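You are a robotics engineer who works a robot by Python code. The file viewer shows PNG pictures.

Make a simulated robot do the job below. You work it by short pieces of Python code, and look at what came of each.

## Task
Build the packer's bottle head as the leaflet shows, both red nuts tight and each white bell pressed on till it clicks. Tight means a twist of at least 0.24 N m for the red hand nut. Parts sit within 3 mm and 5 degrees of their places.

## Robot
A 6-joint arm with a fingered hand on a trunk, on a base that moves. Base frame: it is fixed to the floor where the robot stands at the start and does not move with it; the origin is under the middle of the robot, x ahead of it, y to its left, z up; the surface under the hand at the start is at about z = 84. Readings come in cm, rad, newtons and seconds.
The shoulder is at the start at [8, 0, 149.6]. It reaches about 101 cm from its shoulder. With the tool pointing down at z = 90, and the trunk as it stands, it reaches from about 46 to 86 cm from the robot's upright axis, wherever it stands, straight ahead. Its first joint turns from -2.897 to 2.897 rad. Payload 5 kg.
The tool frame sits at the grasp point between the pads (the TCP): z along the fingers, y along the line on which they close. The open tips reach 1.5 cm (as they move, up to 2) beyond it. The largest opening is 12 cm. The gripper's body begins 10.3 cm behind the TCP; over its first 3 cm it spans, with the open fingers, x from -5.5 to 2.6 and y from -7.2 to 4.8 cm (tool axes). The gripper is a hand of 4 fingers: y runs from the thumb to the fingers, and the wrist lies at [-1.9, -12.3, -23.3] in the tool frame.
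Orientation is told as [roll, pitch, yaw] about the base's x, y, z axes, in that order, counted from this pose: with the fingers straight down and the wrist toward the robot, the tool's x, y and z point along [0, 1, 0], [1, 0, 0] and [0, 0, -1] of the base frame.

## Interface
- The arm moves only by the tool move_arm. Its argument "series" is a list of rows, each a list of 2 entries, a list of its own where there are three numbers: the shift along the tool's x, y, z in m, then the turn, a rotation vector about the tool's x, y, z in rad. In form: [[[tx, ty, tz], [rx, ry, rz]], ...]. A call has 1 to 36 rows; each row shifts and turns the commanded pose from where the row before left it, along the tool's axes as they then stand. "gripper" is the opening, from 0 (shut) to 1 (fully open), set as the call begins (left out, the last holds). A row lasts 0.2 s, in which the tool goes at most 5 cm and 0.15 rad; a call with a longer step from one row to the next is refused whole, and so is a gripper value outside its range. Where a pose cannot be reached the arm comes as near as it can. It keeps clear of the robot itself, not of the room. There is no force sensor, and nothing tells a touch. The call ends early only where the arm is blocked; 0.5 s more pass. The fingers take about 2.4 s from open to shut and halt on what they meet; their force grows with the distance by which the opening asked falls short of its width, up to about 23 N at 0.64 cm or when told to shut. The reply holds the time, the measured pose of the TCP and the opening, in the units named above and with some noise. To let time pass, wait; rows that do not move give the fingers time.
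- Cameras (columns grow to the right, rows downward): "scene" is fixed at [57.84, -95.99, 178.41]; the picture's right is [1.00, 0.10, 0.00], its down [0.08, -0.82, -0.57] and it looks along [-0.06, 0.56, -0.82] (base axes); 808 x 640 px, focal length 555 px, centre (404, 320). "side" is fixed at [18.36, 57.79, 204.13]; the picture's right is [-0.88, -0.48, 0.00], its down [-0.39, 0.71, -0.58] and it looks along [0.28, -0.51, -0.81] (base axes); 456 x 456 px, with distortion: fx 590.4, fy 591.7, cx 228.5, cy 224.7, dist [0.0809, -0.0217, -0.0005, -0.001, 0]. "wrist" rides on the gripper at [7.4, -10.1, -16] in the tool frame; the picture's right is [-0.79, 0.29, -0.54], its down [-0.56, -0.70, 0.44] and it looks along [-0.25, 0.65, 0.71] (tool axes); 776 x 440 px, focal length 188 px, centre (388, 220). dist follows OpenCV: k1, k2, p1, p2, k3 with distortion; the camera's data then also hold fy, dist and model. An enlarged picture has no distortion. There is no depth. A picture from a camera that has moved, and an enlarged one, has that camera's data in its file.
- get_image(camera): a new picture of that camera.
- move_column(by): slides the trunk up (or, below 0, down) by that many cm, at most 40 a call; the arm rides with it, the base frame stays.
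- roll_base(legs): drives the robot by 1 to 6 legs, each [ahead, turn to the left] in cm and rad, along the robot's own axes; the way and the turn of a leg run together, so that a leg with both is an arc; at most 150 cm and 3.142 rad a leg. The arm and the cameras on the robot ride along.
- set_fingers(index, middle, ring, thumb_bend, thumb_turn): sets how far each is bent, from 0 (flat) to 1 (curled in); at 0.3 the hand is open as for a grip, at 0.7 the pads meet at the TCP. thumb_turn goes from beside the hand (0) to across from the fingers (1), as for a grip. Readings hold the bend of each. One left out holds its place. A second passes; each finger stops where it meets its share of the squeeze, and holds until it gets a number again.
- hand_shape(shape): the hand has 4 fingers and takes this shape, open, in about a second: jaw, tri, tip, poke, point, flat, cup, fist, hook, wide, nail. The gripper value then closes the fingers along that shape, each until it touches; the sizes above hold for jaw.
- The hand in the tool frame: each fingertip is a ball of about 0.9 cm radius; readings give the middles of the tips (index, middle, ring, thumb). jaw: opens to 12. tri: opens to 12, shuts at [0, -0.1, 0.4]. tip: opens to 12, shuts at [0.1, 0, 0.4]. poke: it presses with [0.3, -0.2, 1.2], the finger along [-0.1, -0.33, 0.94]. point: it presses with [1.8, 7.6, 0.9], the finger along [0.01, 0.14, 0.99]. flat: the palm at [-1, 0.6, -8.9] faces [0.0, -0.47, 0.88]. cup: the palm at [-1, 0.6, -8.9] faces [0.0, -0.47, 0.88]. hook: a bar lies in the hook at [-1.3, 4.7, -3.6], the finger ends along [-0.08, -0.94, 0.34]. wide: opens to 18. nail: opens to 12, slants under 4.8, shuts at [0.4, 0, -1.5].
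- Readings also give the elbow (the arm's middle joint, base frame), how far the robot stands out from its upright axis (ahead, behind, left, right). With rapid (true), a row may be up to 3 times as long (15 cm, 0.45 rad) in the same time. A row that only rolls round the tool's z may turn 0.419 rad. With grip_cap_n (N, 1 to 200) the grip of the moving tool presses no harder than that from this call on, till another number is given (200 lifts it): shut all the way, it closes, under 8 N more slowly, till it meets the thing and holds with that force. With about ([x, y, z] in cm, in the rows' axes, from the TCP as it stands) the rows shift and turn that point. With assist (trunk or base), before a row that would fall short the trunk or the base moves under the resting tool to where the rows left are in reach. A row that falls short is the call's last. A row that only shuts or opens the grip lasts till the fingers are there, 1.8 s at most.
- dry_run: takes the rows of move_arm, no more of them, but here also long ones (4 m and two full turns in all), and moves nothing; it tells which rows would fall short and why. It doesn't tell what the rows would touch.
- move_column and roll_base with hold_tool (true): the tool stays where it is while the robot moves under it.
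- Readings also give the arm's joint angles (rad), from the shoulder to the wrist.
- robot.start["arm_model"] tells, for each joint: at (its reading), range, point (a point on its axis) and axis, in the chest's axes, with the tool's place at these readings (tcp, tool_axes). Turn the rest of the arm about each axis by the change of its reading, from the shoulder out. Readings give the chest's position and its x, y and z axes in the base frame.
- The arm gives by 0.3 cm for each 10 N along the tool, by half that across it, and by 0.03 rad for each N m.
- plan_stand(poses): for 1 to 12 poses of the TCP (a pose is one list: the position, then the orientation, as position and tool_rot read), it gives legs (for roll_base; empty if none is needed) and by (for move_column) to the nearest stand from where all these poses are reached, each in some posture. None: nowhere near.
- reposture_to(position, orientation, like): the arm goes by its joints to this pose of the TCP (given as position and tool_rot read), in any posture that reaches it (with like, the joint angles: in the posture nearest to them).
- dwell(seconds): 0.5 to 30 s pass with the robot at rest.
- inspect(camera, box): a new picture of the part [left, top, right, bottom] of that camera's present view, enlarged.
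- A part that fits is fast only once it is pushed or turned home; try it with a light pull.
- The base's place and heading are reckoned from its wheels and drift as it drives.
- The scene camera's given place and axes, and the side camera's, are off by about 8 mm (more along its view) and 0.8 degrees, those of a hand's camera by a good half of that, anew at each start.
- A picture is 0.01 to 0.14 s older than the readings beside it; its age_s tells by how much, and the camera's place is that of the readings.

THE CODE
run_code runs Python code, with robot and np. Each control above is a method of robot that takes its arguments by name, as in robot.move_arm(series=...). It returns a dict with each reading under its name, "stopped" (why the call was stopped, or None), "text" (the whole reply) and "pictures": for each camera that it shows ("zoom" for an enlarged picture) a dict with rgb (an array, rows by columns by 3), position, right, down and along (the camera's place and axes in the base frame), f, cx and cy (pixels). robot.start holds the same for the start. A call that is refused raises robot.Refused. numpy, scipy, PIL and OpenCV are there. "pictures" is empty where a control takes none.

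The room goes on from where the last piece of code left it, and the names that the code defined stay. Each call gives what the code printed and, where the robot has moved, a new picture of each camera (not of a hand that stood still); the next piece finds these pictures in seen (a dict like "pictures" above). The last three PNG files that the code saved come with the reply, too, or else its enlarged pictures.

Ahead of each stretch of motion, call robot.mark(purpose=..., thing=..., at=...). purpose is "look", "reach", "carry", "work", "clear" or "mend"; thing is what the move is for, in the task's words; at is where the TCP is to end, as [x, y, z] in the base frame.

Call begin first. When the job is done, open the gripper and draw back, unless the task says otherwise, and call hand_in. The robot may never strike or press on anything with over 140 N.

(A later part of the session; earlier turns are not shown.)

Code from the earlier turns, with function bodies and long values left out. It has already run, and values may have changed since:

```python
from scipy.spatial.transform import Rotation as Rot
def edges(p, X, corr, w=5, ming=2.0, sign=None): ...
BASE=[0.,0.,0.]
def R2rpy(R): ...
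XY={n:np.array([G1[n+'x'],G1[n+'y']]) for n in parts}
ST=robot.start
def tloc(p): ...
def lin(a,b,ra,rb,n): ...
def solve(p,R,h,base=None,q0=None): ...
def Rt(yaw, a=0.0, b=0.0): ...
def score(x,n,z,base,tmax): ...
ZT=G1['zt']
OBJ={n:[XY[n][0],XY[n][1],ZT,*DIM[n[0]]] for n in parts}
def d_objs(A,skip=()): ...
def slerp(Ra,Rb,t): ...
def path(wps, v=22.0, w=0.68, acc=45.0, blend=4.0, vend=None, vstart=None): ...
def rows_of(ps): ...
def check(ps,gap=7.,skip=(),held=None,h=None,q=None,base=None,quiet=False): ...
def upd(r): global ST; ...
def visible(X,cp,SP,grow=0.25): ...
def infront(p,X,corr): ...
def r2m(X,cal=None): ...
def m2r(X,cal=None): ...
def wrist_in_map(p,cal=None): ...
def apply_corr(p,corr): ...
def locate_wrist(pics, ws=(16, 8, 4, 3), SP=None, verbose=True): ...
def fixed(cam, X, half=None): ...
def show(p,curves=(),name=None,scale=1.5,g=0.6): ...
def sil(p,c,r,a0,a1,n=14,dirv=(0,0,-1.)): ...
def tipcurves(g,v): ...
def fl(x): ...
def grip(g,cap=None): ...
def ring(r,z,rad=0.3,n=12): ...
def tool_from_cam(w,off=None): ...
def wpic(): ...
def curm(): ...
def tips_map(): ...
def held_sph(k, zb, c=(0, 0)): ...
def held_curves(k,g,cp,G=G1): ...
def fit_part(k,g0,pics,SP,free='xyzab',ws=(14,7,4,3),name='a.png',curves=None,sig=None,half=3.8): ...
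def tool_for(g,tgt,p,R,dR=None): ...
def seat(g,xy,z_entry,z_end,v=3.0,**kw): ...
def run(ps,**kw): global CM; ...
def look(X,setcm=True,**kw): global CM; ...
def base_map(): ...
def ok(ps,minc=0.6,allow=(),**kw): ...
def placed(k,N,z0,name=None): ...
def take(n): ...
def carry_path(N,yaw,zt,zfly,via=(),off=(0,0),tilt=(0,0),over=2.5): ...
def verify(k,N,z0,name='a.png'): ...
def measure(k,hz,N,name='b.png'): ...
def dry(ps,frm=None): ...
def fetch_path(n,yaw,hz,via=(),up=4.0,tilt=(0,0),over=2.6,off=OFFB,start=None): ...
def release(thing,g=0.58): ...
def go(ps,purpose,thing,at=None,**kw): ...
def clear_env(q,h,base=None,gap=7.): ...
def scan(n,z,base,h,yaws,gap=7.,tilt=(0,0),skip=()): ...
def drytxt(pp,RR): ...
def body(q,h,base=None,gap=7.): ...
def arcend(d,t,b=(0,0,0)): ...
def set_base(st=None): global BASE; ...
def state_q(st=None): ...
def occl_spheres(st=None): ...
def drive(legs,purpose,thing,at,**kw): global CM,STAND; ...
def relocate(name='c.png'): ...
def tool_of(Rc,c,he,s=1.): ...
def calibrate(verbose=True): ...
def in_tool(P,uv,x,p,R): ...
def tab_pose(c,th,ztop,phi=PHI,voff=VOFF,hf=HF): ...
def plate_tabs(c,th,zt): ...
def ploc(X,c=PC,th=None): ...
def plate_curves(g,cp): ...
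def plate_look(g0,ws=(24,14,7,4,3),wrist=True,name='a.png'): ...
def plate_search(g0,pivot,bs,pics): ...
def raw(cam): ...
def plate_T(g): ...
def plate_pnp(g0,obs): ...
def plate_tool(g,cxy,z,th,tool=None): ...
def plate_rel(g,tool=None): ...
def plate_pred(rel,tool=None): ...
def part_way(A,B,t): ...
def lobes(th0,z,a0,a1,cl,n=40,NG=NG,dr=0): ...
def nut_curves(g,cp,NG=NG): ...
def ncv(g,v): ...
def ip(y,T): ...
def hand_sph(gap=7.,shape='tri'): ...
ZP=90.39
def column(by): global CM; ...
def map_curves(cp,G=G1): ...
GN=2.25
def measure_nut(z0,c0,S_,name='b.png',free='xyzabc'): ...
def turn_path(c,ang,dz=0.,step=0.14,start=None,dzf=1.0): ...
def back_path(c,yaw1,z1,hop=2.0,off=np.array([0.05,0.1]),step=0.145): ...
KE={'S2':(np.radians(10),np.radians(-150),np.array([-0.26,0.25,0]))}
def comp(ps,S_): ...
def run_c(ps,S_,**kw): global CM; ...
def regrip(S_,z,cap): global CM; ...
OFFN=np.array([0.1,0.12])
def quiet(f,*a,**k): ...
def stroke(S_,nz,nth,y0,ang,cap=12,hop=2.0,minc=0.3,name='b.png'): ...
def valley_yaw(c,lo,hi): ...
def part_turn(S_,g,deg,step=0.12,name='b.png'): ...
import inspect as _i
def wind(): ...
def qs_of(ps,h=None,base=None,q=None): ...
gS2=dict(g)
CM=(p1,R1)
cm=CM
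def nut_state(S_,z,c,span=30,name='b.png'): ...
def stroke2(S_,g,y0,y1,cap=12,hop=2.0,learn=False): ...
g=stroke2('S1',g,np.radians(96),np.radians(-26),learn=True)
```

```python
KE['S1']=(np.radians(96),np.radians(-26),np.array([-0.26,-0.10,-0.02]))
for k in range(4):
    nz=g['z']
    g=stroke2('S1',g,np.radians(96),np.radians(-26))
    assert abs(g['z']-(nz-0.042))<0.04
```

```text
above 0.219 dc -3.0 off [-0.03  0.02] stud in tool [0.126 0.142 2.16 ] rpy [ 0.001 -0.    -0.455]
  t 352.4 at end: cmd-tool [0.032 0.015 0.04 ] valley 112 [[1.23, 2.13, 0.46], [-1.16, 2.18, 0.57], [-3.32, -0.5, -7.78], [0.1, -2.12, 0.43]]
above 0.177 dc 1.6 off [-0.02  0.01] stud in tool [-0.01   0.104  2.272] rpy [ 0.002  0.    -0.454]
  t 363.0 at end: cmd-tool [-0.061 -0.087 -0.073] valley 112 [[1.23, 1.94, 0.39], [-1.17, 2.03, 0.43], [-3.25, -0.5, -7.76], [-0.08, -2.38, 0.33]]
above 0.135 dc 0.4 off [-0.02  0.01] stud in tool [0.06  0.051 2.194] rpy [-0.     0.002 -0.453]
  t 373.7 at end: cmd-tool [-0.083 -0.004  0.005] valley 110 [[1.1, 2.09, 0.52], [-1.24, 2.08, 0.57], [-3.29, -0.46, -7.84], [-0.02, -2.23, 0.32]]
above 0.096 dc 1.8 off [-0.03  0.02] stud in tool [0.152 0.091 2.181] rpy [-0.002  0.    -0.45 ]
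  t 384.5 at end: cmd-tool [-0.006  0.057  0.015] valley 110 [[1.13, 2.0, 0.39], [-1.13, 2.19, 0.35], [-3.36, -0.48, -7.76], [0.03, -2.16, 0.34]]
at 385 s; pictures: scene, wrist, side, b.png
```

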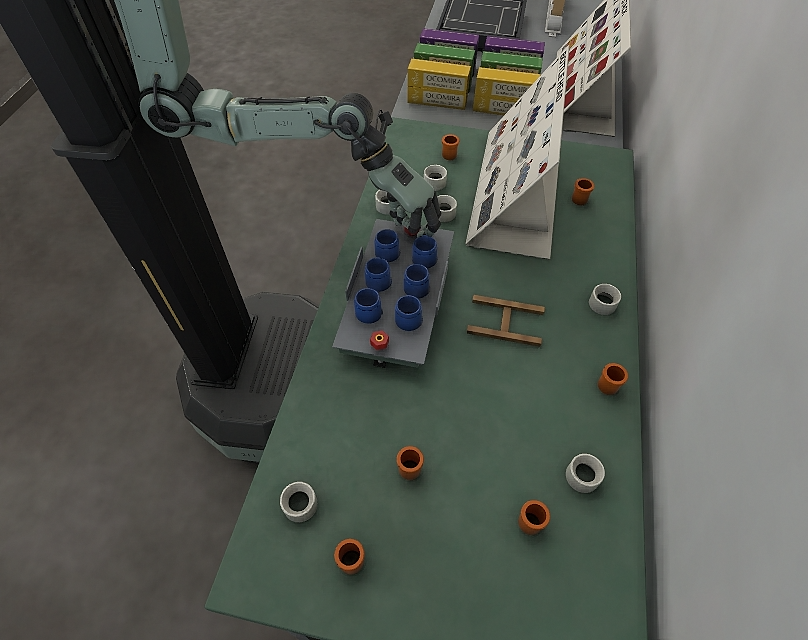

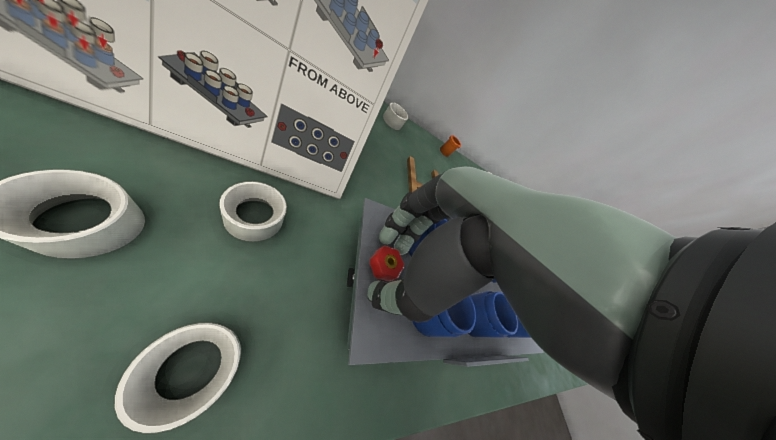

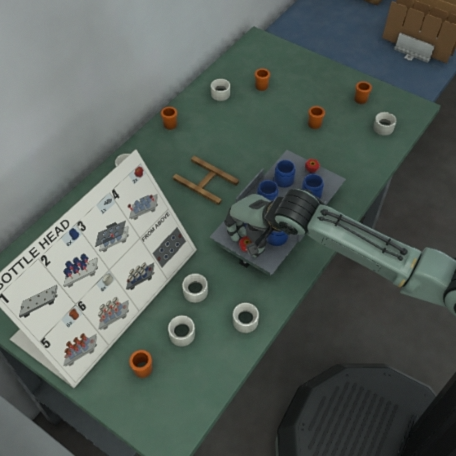

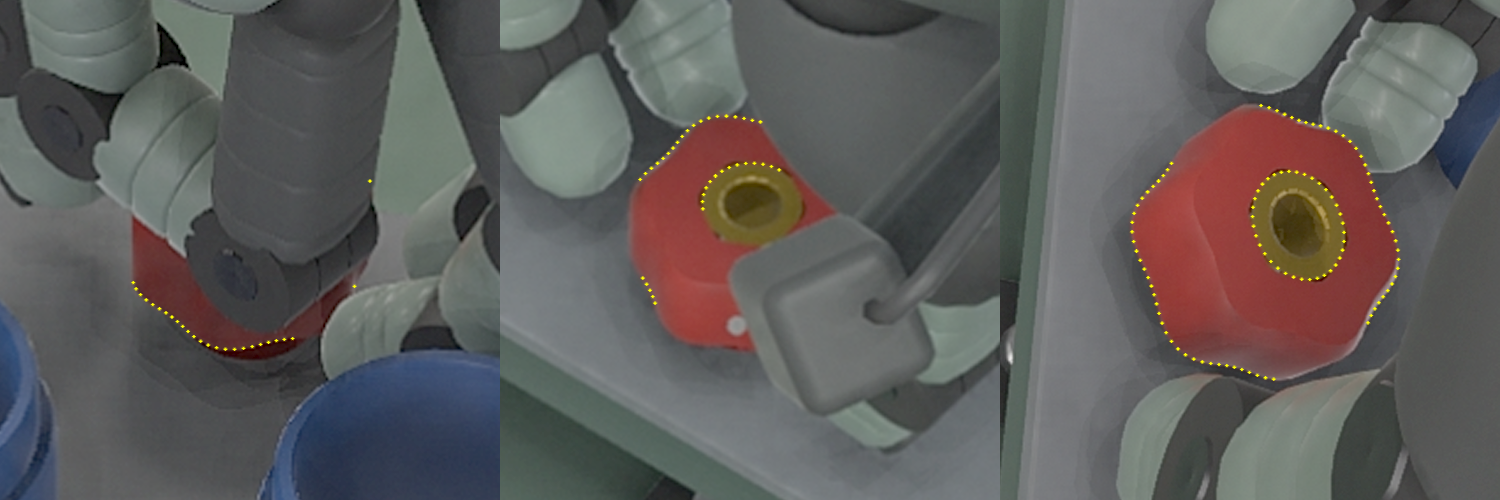

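```python
g=stroke2('S1',g,np.radians(96),np.radians(-26))
g=stroke2('S1',g,np.radians(96),np.radians(-26),cap=200)
```

```text
above 0.054 dc 7.1 off [-0.02  0.02] stud in tool [0.114 0.109 2.235] rpy [-0.002 -0.004 -0.453]
  t 395.2 at end: cmd-tool [ 0.002  0.009 -0.035] valley 115 [[1.17, 1.73, 0.45], [-1.12, 2.14, 0.49], [-3.35, -0.5, -7.78], [-0.17, -2.23, 0.2]]
above 0.014 dc 7.5 off [-0.03  0.01] stud in tool [0.008 0.144 2.263] rpy [ 0.002  0.004 -0.452]
  t 405.8 at end: cmd-tool [-0.025 -0.084 -0.065] valley 120 [[1.05, 1.8, 0.43], [-1.14, 2.1, 0.43], [-3.38, -0.45, -7.72], [-0.19, -2.26, 0.27]]
at 406 s; pictures: scene, wrist, side, b.png
```

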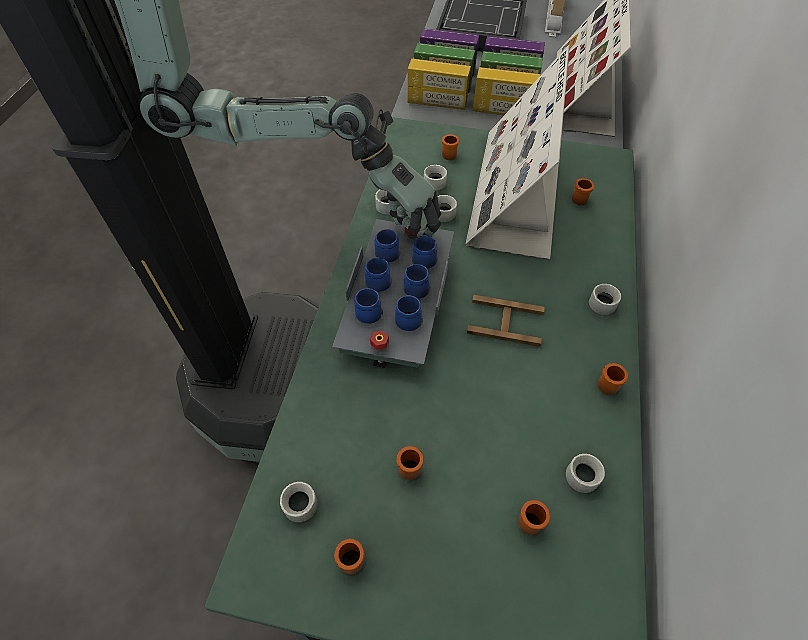

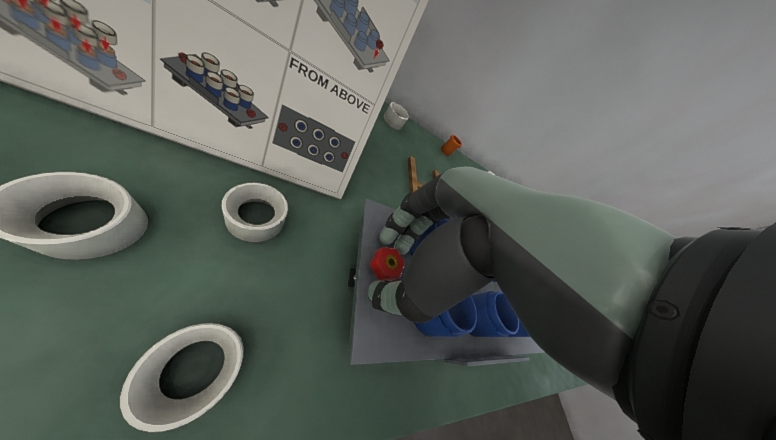

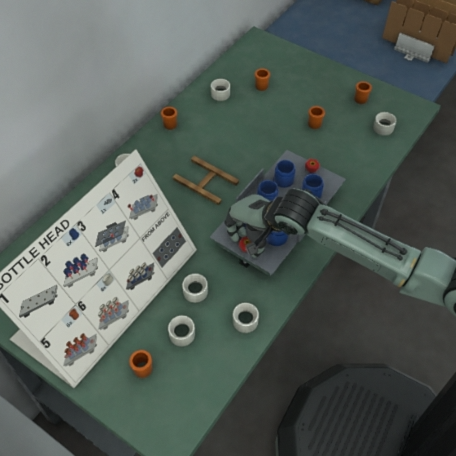

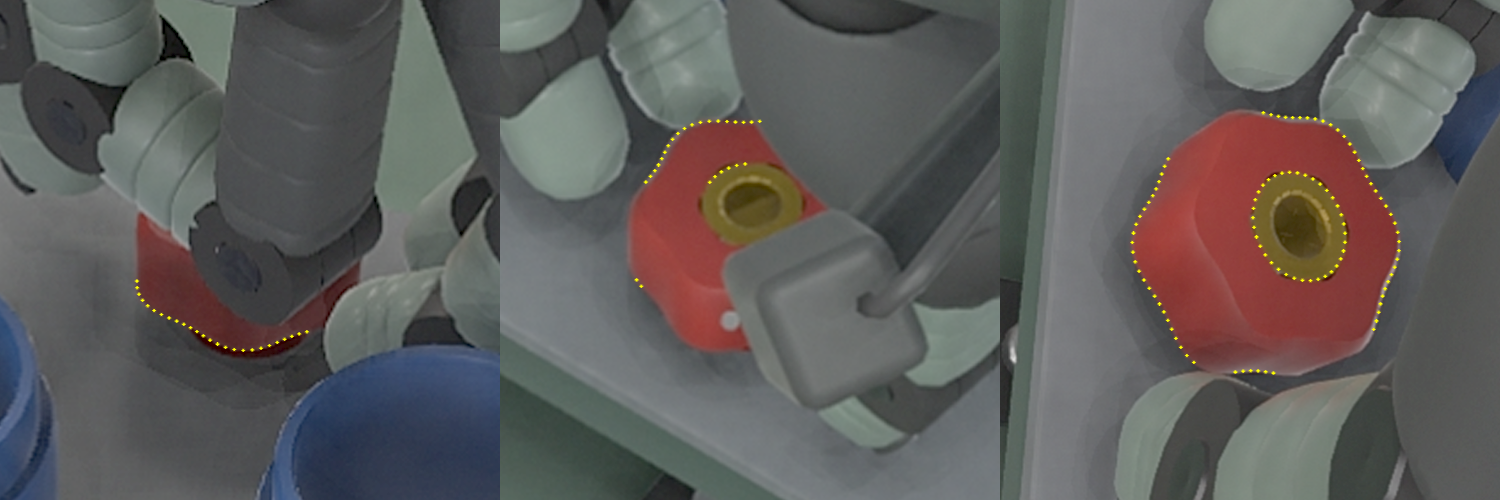

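```python
def part2(S_,g,deg,step=0.145,name='b.png'):
    global CM
    ang=np.radians(deg)
    r=quiet(run_c,turn_path(XY[S_],ang,-0.125*abs(deg)/360*0.5,step=step),S_); cm=CM
    g2=quiet(nut_state,S_,g['z'],g['c']+ang/2,name=name)
    print('hand %.0f nut turned %.1f (mod 60)'%(deg,np.degrees(g2['c']-g['c'])),'above %.3f'%(g2['z']-ZP),'cmd-tool',cm[0]-CM[0],Rot.from_matrix(cm[1]@CM[1].T).as_rotvec(),r['fingertips'],'yaw %.0f'%np.degrees(R2rpy(CM[1])[2])); CM=cm
    return g2
ps=back_path(XY['S1'],np.radians(96),ZP+GN-0.05,hop=2.0,off=OFFN); quiet(ok,ps,gap=4.1,skip=('S1',),minc=0.25); quiet(run_c,ps,'S1')
quiet(regrip,'S1',ZP+GN-0.05,200)
for d in (-41,-41,-40):
    g=part2('S1',g,d)
```

```text
hand -41 nut turned -28.5 (mod 60) above -0.007 cmd-tool [ 0.175 -0.271  0.077] [-0.008  0.004 -0.01 ] [[1.25, 1.83, 0.44], [-1.08, 2.17, 0.47], [-3.35, -0.56, -7.83], [-0.47, -2.18, 0.28]] yaw 56
hand -41 nut turned -0.7 (mod 60) above -0.001 cmd-tool [-0.222  0.071  0.084] [-0.002  0.007 -0.026] [[1.25, 1.83, 0.44], [-1.17, 1.86, 0.34], [-3.35, -0.56, -7.83], [-1.12, -2.15, 0.04]] yaw 15
hand -40 nut turned 0.3 (mod 60) above 0.002 cmd-tool [-0.084  0.71   0.092] [ 0.004  0.012 -0.004] [[1.16, 1.88, 0.48], [-1.19, 1.29, 0.21], [-3.35, -0.56, -7.83], [-1.56, -1.29, -0.13]] yaw -26
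at 416 s; pictures: scene, wrist, side, b.png
```

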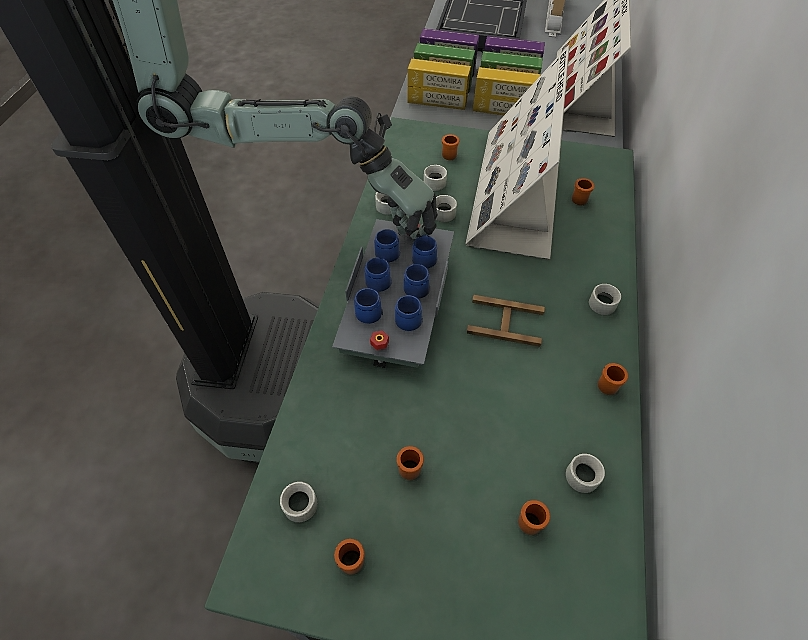

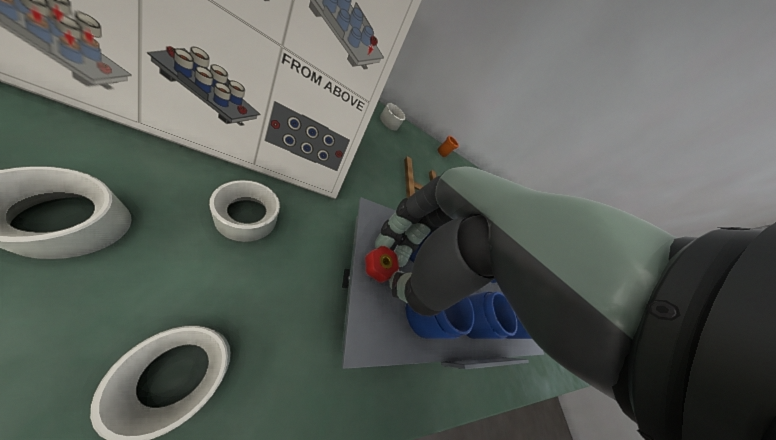

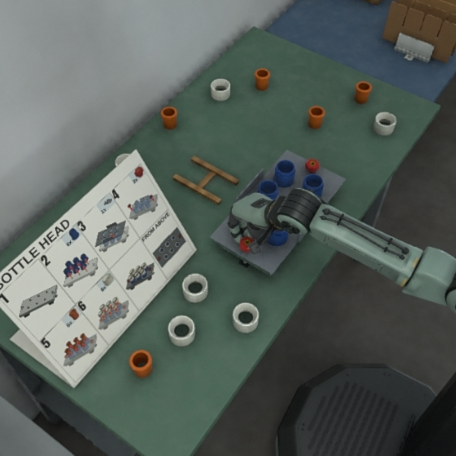

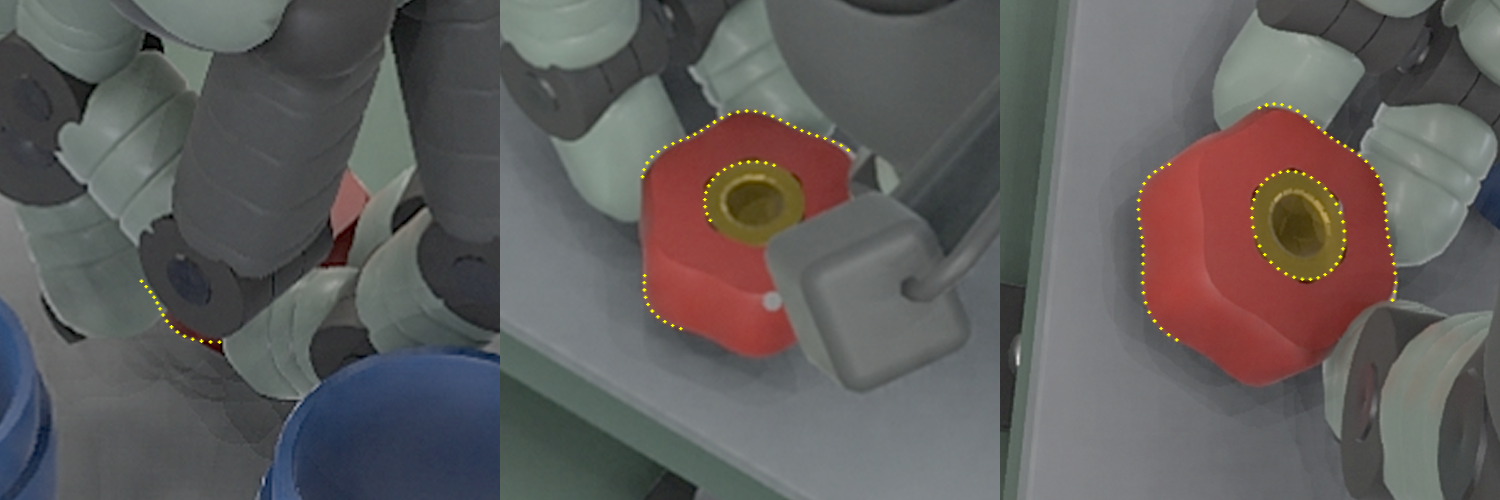

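```python
quiet(grip,0.345)
g=nut_state('S1',g['z'],g['c'],span=8)
y0=valley_yaw(g['c'],10,70); print(np.degrees(y0))
ps=back_path(XY['S1'],y0,ZP+GN-0.05,hop=1.5,off=OFFN); ok(ps,gap=4.1,skip=('S1',),minc=0.25)
quiet(run_c,ps,'S1'); r=quiet(regrip,'S1',ZP+GN-0.05,200); print(r['fingertips'])
g=part2('S1',g,-22)
g=part2('S1',g,-22,name='a.png')
```

```text
above 0.010 dc -0.7 off [-0.02  0.02] stud in tool [0.109 0.197 2.148] rpy [-0.002 -0.001 -0.456]
30.822802867957243
rows 10 ik err 0.00 margin 0.58 dq 0.23 q [ 0.37 -0.14  1.83  0.52 -1.3  -0.96] [('bN2', (0.5, 0)), ('neckN2', (0.5, 0)), ('bN1', (0.5, 10)), ('neckN1', (0.6, 10)), ('plate', (0.7, 0))]
[[1.06, 1.97, 0.36], [-1.2, 1.98, 0.39], [-3.29, -0.71, -7.42], [0.01, -2.38, 0.2]]
hand -22 nut turned 0.4 (mod 60) above -0.000 cmd-tool [-0.053 -0.205  0.021] [-0.001  0.002 -0.012] [[1.17, 1.75, 0.35], [-1.05, 2.1, 0.45], [-3.41, -0.49, -7.8], [-0.35, -2.21, 0.32]] yaw 9
hand -22 nut turned 0.7 (mod 60) above 0.001 cmd-tool [-0.156 -0.587 -0.026] [-0.005  0.003 -0.03 ] [[1.16, 1.4, 0.3], [-1.14, 2.36, 0.46], [-3.41, -0.49, -7.8], [-0.55, -2.2, 0.26]] yaw -11
at 424 s; pictures: scene, wrist, side, b.png, a.png
```

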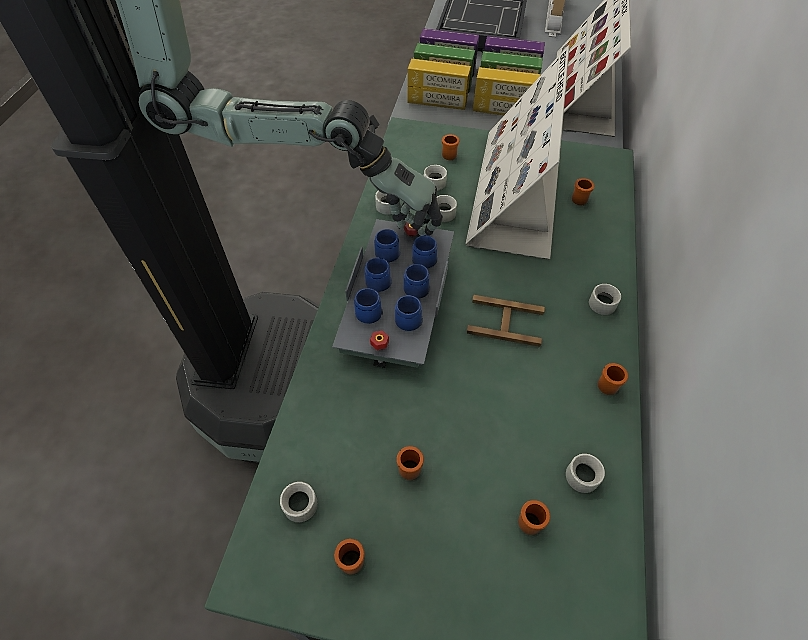

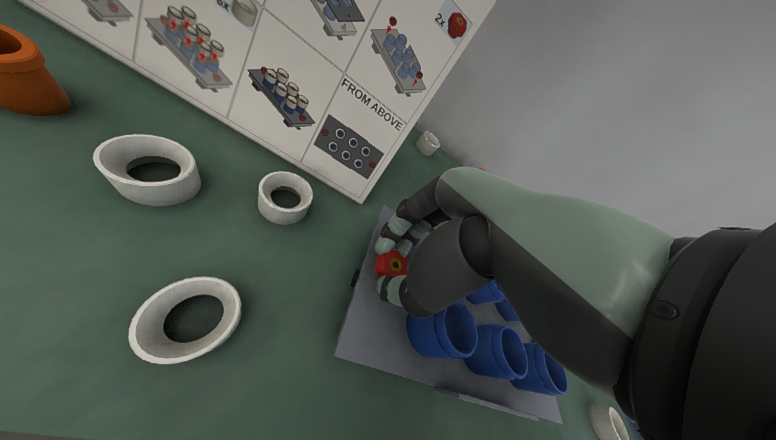

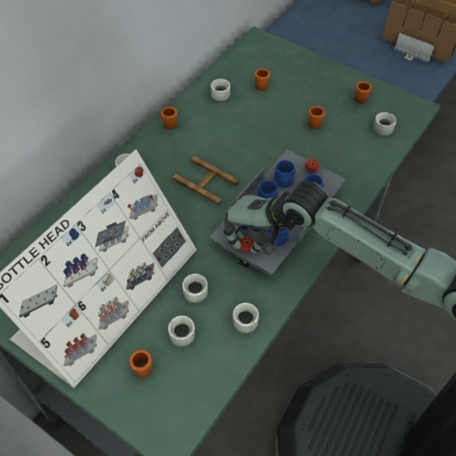

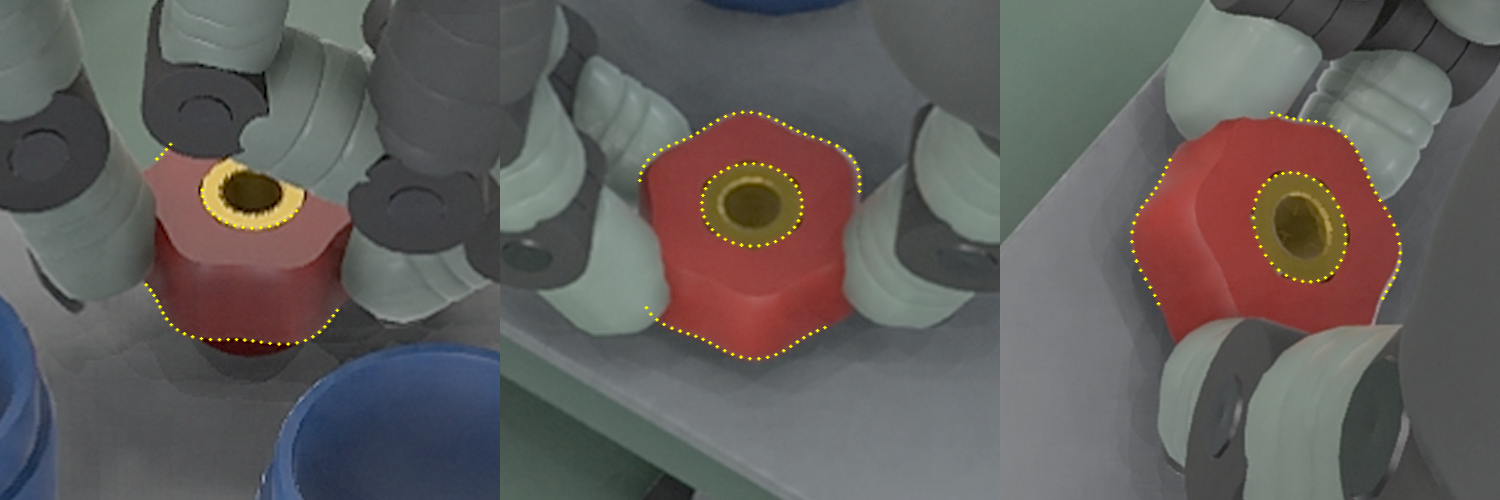

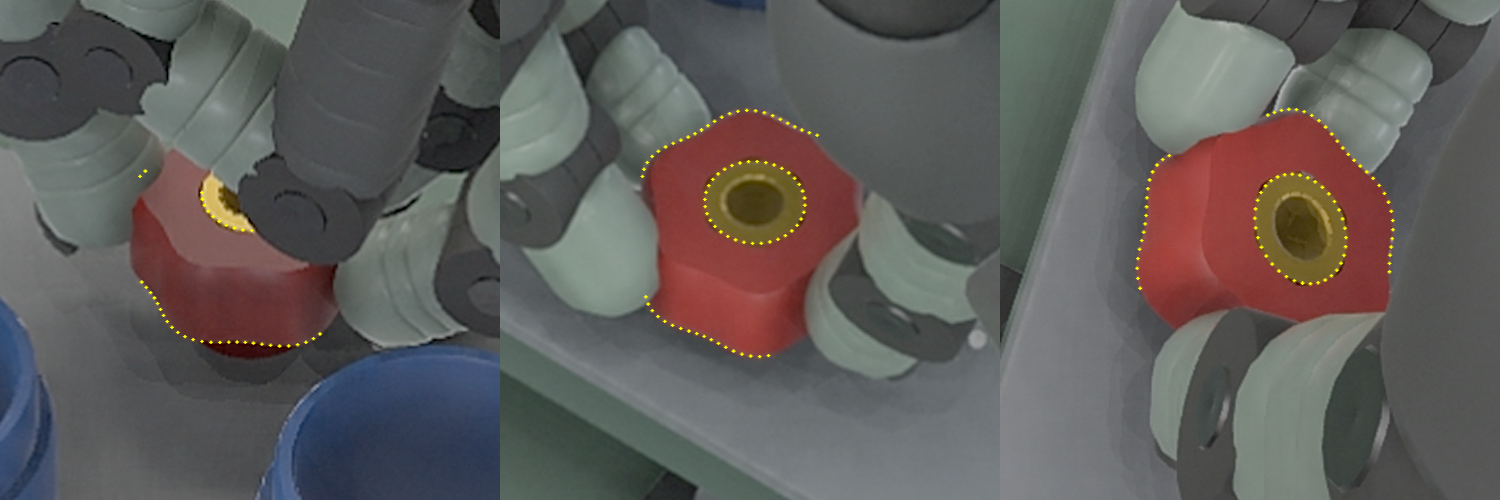

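```python
release('red nut',0.345)
gS1=nut_state('S1',g['z'],g['c'],span=8,name=None)
OBJ['nS1']=[*XY['S1'],ZP,1.76,2.43]
pics=[fixed(c,np.r_[XY['S2'],ZP+1.5]) for c in ('scene','side')]; SP=occl_spheres()
g=fit_part('n',gS2,pics,SP,name='a.png',curves=nut_curves,half=3,free='xyzabc',ws=(6,4,3)); print('S2 above',g['z']-ZP,'dc',np.degrees(g['c']-gS2['c']))
y0=valley_yaw(g['c'],-40,20); print(np.degrees(y0))
p,R=CM; Rn=Rt(y0); tgt=np.r_[XY['S2'],ZP+GN-0.08]-Rn@np.r_[OFFN,0]
ps=path([(p,R),(p+[0,0.2,6.8],R,2.0),(np.array([52,-26,100.0]),Rt(y0),6),(tgt+[0,-0.3,7],Rn,2.0),(tgt,Rn)],vend=(8,1.5))
ok(ps,gap=4.1,skip=('S1','S2','nS1','nS2'),minc=0.3); dry(ps); print(np.round(qs_of(ps)[:,1],2))
```

```text
t 426.2 stopped None pos [51.09, -11.53, 92.18] rot [0.005, 0.003, -0.227] gap 4.26 h 156.17 tips [[1.09, 3.02, 0.36], [-1.16, 3.03, 0.37], [-3.32, -0.98, -6.62], [0.02, -3.08, 0.24]]
above 0.007 dc -0.1 off [-0.    0.02] stud in tool [0.133 0.018 2.215] rpy [ 0.003  0.001 -0.227]
fit {'x': 47.731, 'y': -40.575, 'z': 90.342, 'a': -0.007, 'b': -0.0, 'c': -27.94} n [108, 108] inl 211 med 0.16 sd [0.01  0.008 0.003 0.004 0.005 0.006]
S2 above -0.0481173108109374 dc -1.0183874300721576
-10.838007775639499
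rows 13 ik err 0.00 margin 0.44 dq 0.15 q [ 0.93  0.06  1.62  0.46 -1.21 -0.81] [('neckN2', (0.7, 0)), ('plate', (0.7, 13)), ('bN2', (1.5, 0)), ('base', (1.7, 13)), ('neckN1', (2.1, 0))]
dry: every row is in reach
[-0.27 -0.26 -0.26 -0.24 -0.21 -0.16 -0.12 -0.07 -0.03  0.02  0.07  0.06  0.06  0.06]
at 426 s; pictures: scene, wrist, side, a.png
```

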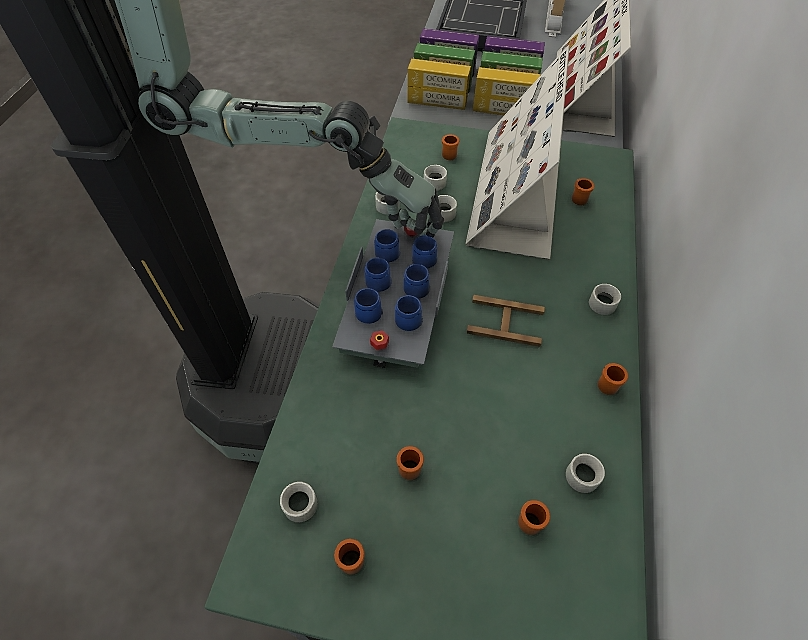

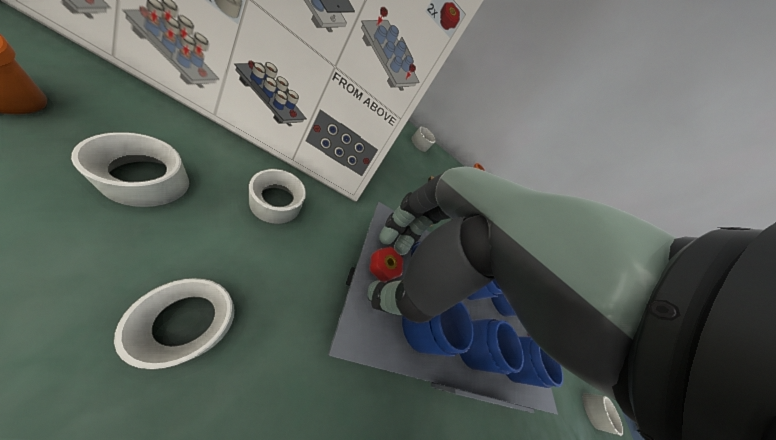

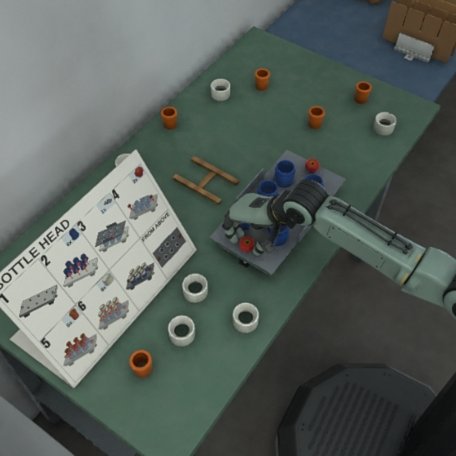

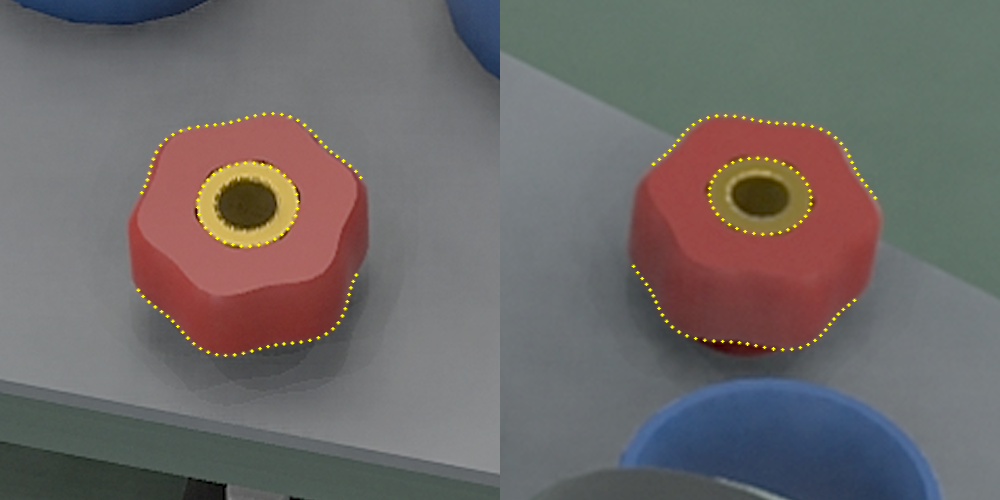

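```python
r=go(ps,'reach','red nut')
cm=CM; g=nut_state('S2',g['z'],g['c'],span=4,name=None); print('cmd-tool',cm[0]-CM[0])
robot.mark(purpose='work',thing='red nut',at=fl(m2r(CM[0])))
r=quiet(regrip,'S2',ZP+GN-0.1,200); print(r['fingertips'])
g=part2('S2',g,-22)
g=part2('S2',g,-22,name='a.png')
```

```text
t 429.1 stopped None pos [47.49, -40.73, 92.07] rot [-0.003, 0.007, -0.19] gap 4.2 h 156.17 tips [[1.09, 3.02, 0.36], [-1.16, 3.03, 0.37], [-3.32, -0.98, -6.62], [0.04, -3.12, 0.38]]
above -0.042 dc -0.3 off [-0.04  0.  ] stud in tool [0.016 0.301 2.185] rpy [-0.004  0.004 -0.189]
cmd-tool [ 0.152 -0.124  0.025]
[[1.07, 2.2, 0.4], [-1.14, 2.15, 0.48], [-3.32, -0.98, -6.62], [0.0, -2.72, 0.34]]
hand -22 nut turned -0.0 (mod 60) above -0.058 cmd-tool [-0.237 -0.208  0.032] [-0.002  0.004 -0.001] [[1.16, 1.58, 0.34], [-1.11, 2.18, 0.45], [-3.31, -0.81, -7.38], [-0.26, -2.15, 0.33]] yaw -33
hand -22 nut turned -1.0 (mod 60) above -0.049 cmd-tool [-0.546 -0.389  0.015] [ 0.     0.008 -0.019] [[1.11, 1.28, 0.44], [-1.06, 2.39, 0.56], [-3.4, -0.53, -7.82], [-0.74, -2.24, 0.16]] yaw -54
at 433 s; pictures: scene, wrist, side, b.png, a.png
```

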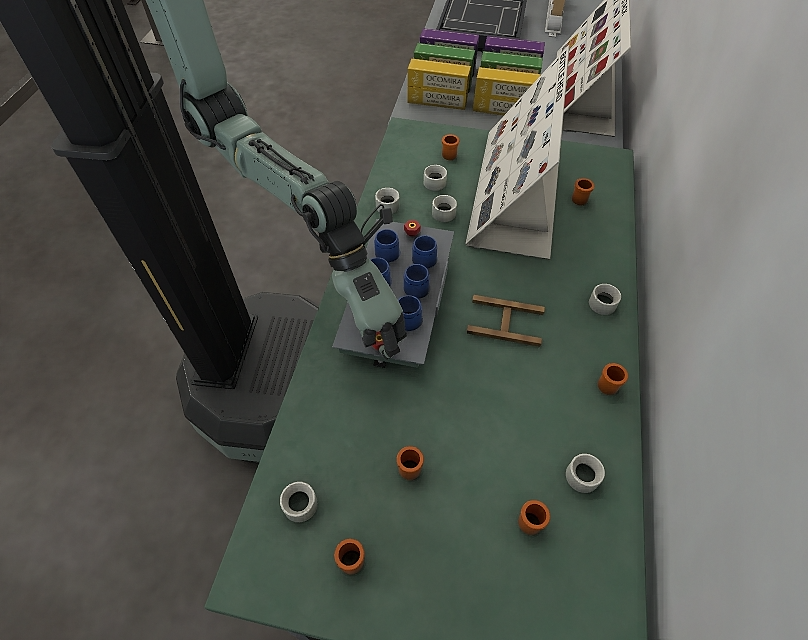

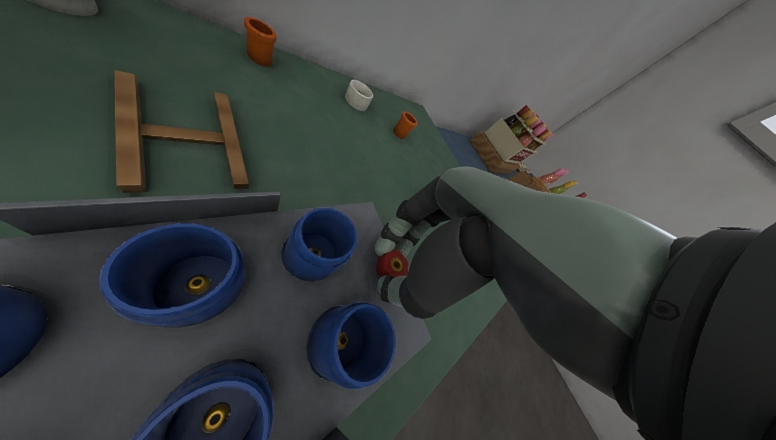

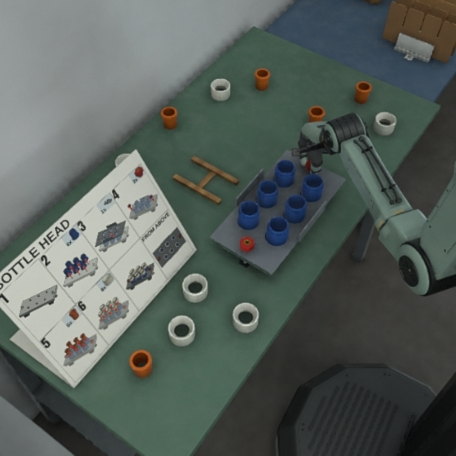

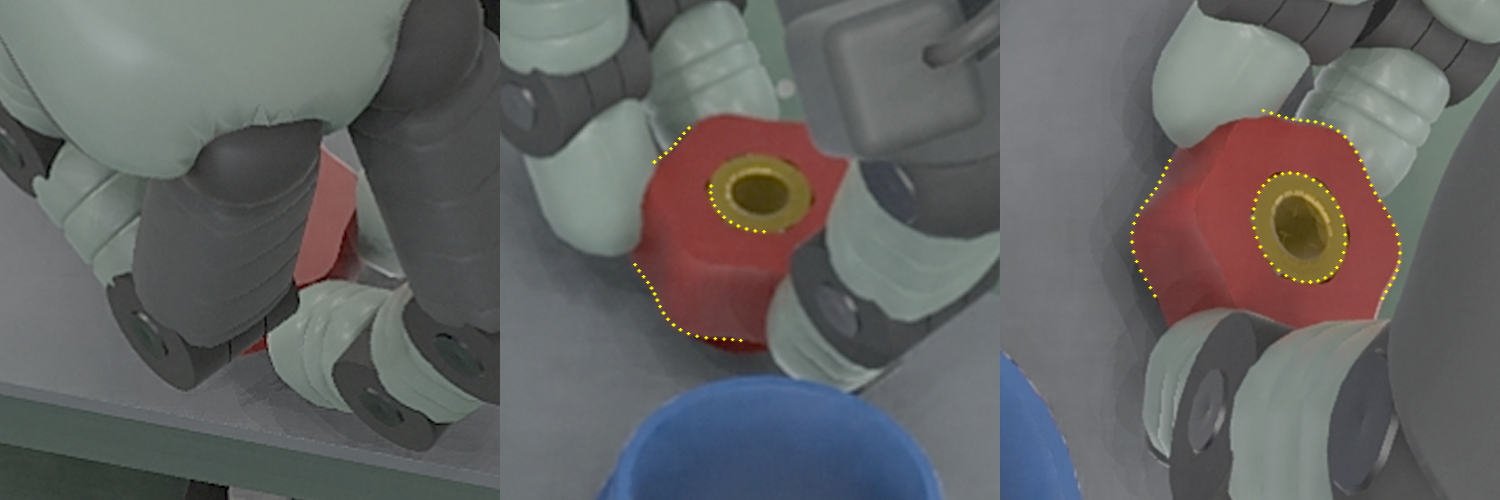

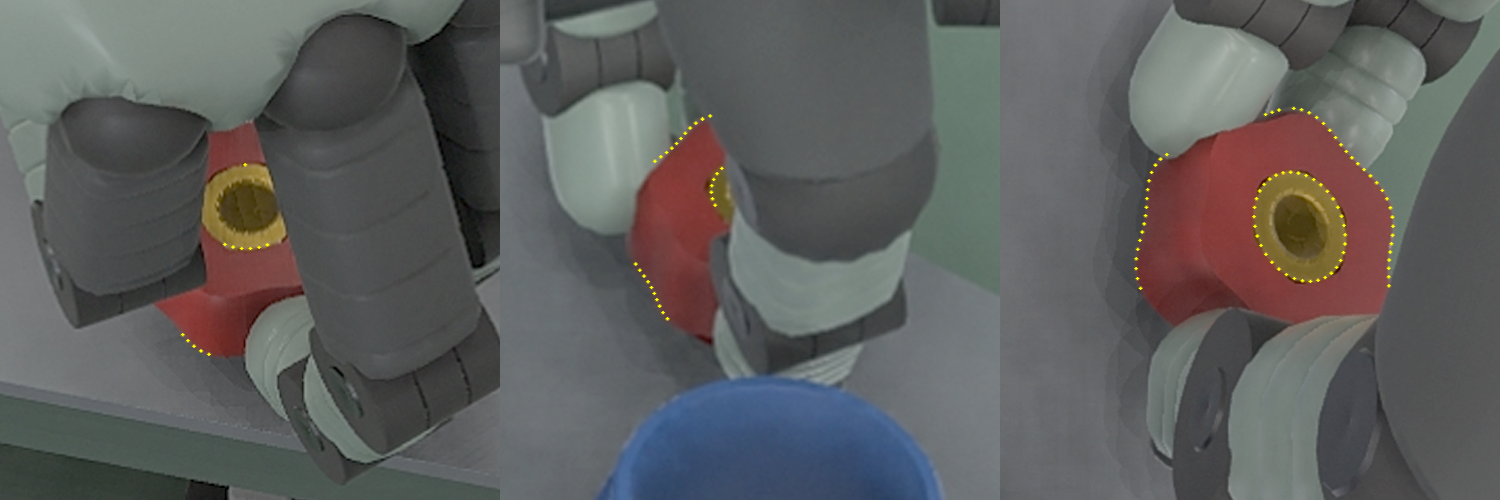

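```python
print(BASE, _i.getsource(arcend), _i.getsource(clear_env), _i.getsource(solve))
ZH=95.22
A=BASE
for n in ('o1','o2','o5'): scan(n,ZT+5.0,A,156.2,[-1.4,-0.9,-0.5,0,0.67,1.0],gap=6.5)
for n in ('N1','N3','N5'): scan(n,96,A,156.2,[-1.4,-0.9,-0.5,0,0.67,1.0],gap=6.5,skip=('b'+n,'neck'+n))
F=np.array([22,-7.5,-0.011])
for h in (156,150):
    for n in ('o2','o3','o4'): scan(n,ZT+5.0,F,h,[-1.6,-1.3,-0.9,-0.5,0,0.67],gap=6.5)
    scan('o6',ZT+5.0,F,h,[1.3,1.5,1.6,1.7,1.8,2.0],gap=6.5)
    for n in ('N2','N3','N4','N5','N6'): scan(n,101,F,h,[-2.0,-1.7,-1.4,-0.9,0,0.3,0.67,1.0],gap=6.5,skip=('b'+n,'neck'+n))
```

```text
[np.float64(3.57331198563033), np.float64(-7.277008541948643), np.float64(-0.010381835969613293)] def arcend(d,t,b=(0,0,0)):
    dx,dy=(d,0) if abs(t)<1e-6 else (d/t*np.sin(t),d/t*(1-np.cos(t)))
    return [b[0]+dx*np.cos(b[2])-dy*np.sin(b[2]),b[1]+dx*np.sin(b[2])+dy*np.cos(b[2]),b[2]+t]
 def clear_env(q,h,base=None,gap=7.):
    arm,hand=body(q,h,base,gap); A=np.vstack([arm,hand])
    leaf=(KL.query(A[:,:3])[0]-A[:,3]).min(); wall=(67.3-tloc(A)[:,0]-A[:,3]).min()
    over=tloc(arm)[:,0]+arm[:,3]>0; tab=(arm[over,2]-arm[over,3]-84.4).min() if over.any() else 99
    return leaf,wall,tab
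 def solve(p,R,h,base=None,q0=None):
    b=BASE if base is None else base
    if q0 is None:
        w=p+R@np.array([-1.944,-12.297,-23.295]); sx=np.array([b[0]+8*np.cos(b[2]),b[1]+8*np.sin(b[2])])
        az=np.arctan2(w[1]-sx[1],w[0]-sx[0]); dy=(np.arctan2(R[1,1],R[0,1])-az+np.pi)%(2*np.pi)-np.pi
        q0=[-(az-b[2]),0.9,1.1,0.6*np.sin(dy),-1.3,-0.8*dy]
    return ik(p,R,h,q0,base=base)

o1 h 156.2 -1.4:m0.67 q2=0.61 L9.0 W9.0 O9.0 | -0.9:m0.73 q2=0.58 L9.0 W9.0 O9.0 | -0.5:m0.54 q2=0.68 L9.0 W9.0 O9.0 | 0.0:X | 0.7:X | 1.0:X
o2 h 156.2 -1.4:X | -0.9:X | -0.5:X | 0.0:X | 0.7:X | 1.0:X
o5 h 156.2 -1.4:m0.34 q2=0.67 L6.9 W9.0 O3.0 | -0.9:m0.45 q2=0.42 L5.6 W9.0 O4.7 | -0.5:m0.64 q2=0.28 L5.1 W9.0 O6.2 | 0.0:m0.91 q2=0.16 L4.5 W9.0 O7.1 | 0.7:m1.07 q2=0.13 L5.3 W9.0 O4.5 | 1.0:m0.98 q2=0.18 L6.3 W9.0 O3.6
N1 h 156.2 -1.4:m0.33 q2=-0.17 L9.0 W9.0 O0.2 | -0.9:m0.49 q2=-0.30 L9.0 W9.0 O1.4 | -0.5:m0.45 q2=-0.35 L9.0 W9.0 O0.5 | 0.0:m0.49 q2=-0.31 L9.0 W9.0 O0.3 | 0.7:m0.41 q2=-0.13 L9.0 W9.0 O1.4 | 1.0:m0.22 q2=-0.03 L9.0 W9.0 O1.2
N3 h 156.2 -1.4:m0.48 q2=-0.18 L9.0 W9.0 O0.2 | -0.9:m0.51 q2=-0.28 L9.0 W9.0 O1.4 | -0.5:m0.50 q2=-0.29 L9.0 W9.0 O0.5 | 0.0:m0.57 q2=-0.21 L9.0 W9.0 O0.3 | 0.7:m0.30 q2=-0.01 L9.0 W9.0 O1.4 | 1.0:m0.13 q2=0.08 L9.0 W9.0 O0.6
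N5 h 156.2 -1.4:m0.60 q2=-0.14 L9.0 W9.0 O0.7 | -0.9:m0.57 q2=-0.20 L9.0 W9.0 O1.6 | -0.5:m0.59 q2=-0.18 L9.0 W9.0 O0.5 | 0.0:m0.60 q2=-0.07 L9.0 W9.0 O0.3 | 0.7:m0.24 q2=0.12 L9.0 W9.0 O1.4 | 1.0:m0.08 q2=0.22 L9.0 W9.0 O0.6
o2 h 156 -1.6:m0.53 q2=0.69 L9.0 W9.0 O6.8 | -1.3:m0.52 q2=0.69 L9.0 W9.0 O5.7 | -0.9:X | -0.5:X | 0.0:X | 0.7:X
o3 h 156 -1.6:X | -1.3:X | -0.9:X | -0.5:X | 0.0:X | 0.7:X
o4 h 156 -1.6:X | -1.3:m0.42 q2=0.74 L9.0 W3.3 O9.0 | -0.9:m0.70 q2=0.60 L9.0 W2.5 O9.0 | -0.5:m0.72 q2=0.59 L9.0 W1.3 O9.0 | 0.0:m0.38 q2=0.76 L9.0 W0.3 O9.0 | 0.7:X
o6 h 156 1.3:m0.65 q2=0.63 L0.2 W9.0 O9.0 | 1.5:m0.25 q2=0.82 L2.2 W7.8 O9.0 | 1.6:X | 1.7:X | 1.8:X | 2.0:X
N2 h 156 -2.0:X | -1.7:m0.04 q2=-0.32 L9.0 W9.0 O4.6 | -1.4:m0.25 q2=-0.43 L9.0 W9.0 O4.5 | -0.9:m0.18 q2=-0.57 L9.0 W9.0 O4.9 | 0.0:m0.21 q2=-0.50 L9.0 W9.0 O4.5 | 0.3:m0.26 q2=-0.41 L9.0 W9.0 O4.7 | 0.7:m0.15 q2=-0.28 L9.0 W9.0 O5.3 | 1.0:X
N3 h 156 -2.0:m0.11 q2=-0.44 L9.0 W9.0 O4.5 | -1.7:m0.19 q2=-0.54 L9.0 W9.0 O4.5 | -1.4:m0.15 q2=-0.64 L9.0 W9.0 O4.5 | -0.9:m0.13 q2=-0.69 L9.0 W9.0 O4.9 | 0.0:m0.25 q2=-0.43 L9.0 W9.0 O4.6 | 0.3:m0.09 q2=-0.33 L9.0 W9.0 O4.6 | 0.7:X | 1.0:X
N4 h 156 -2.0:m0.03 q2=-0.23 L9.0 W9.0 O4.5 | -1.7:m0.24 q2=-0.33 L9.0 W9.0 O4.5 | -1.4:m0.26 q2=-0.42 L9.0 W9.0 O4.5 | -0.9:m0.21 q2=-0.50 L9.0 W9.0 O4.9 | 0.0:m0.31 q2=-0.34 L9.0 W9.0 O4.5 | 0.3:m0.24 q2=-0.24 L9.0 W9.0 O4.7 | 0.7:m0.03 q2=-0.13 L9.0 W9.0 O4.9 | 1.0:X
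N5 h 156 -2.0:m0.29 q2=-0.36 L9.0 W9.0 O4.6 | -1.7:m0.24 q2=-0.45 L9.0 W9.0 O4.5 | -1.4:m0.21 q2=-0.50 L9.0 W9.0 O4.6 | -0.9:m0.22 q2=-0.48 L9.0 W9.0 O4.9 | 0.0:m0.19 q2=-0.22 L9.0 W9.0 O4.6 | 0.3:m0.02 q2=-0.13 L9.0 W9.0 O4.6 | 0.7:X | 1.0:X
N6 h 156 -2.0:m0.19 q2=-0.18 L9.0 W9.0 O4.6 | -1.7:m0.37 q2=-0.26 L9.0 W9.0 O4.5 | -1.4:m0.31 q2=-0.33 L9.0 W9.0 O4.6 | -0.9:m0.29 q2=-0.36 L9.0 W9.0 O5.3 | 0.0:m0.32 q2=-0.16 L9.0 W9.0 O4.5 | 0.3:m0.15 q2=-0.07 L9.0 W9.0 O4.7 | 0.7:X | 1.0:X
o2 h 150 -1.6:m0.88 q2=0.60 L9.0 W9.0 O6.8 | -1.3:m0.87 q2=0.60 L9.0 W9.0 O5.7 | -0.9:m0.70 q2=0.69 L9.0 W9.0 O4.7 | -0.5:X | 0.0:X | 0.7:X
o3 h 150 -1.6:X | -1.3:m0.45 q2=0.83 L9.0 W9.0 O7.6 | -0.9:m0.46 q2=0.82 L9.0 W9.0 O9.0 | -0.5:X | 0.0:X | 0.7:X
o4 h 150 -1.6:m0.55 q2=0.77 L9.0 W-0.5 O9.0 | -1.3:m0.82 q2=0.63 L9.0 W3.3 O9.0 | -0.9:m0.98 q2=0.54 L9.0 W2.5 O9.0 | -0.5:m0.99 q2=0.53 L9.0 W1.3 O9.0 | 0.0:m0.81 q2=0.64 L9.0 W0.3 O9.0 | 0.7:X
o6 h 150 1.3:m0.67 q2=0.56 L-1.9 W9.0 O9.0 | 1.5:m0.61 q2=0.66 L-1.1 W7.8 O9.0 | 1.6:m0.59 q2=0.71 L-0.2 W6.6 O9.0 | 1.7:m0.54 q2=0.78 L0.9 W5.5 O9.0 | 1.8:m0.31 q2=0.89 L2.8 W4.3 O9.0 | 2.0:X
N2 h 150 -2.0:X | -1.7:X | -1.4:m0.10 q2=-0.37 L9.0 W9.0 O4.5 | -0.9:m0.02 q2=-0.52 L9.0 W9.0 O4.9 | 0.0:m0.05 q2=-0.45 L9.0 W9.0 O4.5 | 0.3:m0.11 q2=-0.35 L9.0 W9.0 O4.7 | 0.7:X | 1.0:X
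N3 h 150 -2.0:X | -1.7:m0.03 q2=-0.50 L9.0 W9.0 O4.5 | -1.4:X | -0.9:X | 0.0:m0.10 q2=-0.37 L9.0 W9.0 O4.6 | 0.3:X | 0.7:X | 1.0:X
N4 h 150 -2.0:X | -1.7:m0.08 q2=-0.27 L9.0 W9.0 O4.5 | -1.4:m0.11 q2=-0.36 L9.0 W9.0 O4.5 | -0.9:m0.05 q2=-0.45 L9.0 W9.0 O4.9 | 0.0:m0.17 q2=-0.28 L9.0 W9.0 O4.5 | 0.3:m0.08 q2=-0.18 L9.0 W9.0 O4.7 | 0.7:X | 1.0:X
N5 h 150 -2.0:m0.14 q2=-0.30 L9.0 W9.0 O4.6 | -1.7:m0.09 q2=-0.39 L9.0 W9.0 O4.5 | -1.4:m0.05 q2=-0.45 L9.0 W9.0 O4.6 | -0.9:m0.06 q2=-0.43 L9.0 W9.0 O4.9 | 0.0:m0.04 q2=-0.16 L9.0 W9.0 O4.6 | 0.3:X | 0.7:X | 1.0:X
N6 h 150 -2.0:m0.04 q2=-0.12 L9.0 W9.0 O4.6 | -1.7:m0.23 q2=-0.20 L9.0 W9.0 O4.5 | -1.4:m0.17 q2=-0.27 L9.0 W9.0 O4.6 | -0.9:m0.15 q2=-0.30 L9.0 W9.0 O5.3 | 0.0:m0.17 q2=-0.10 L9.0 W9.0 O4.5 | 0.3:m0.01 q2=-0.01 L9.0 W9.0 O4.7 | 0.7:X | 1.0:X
at 433 s; pictures: none, as the robot has not moved
```

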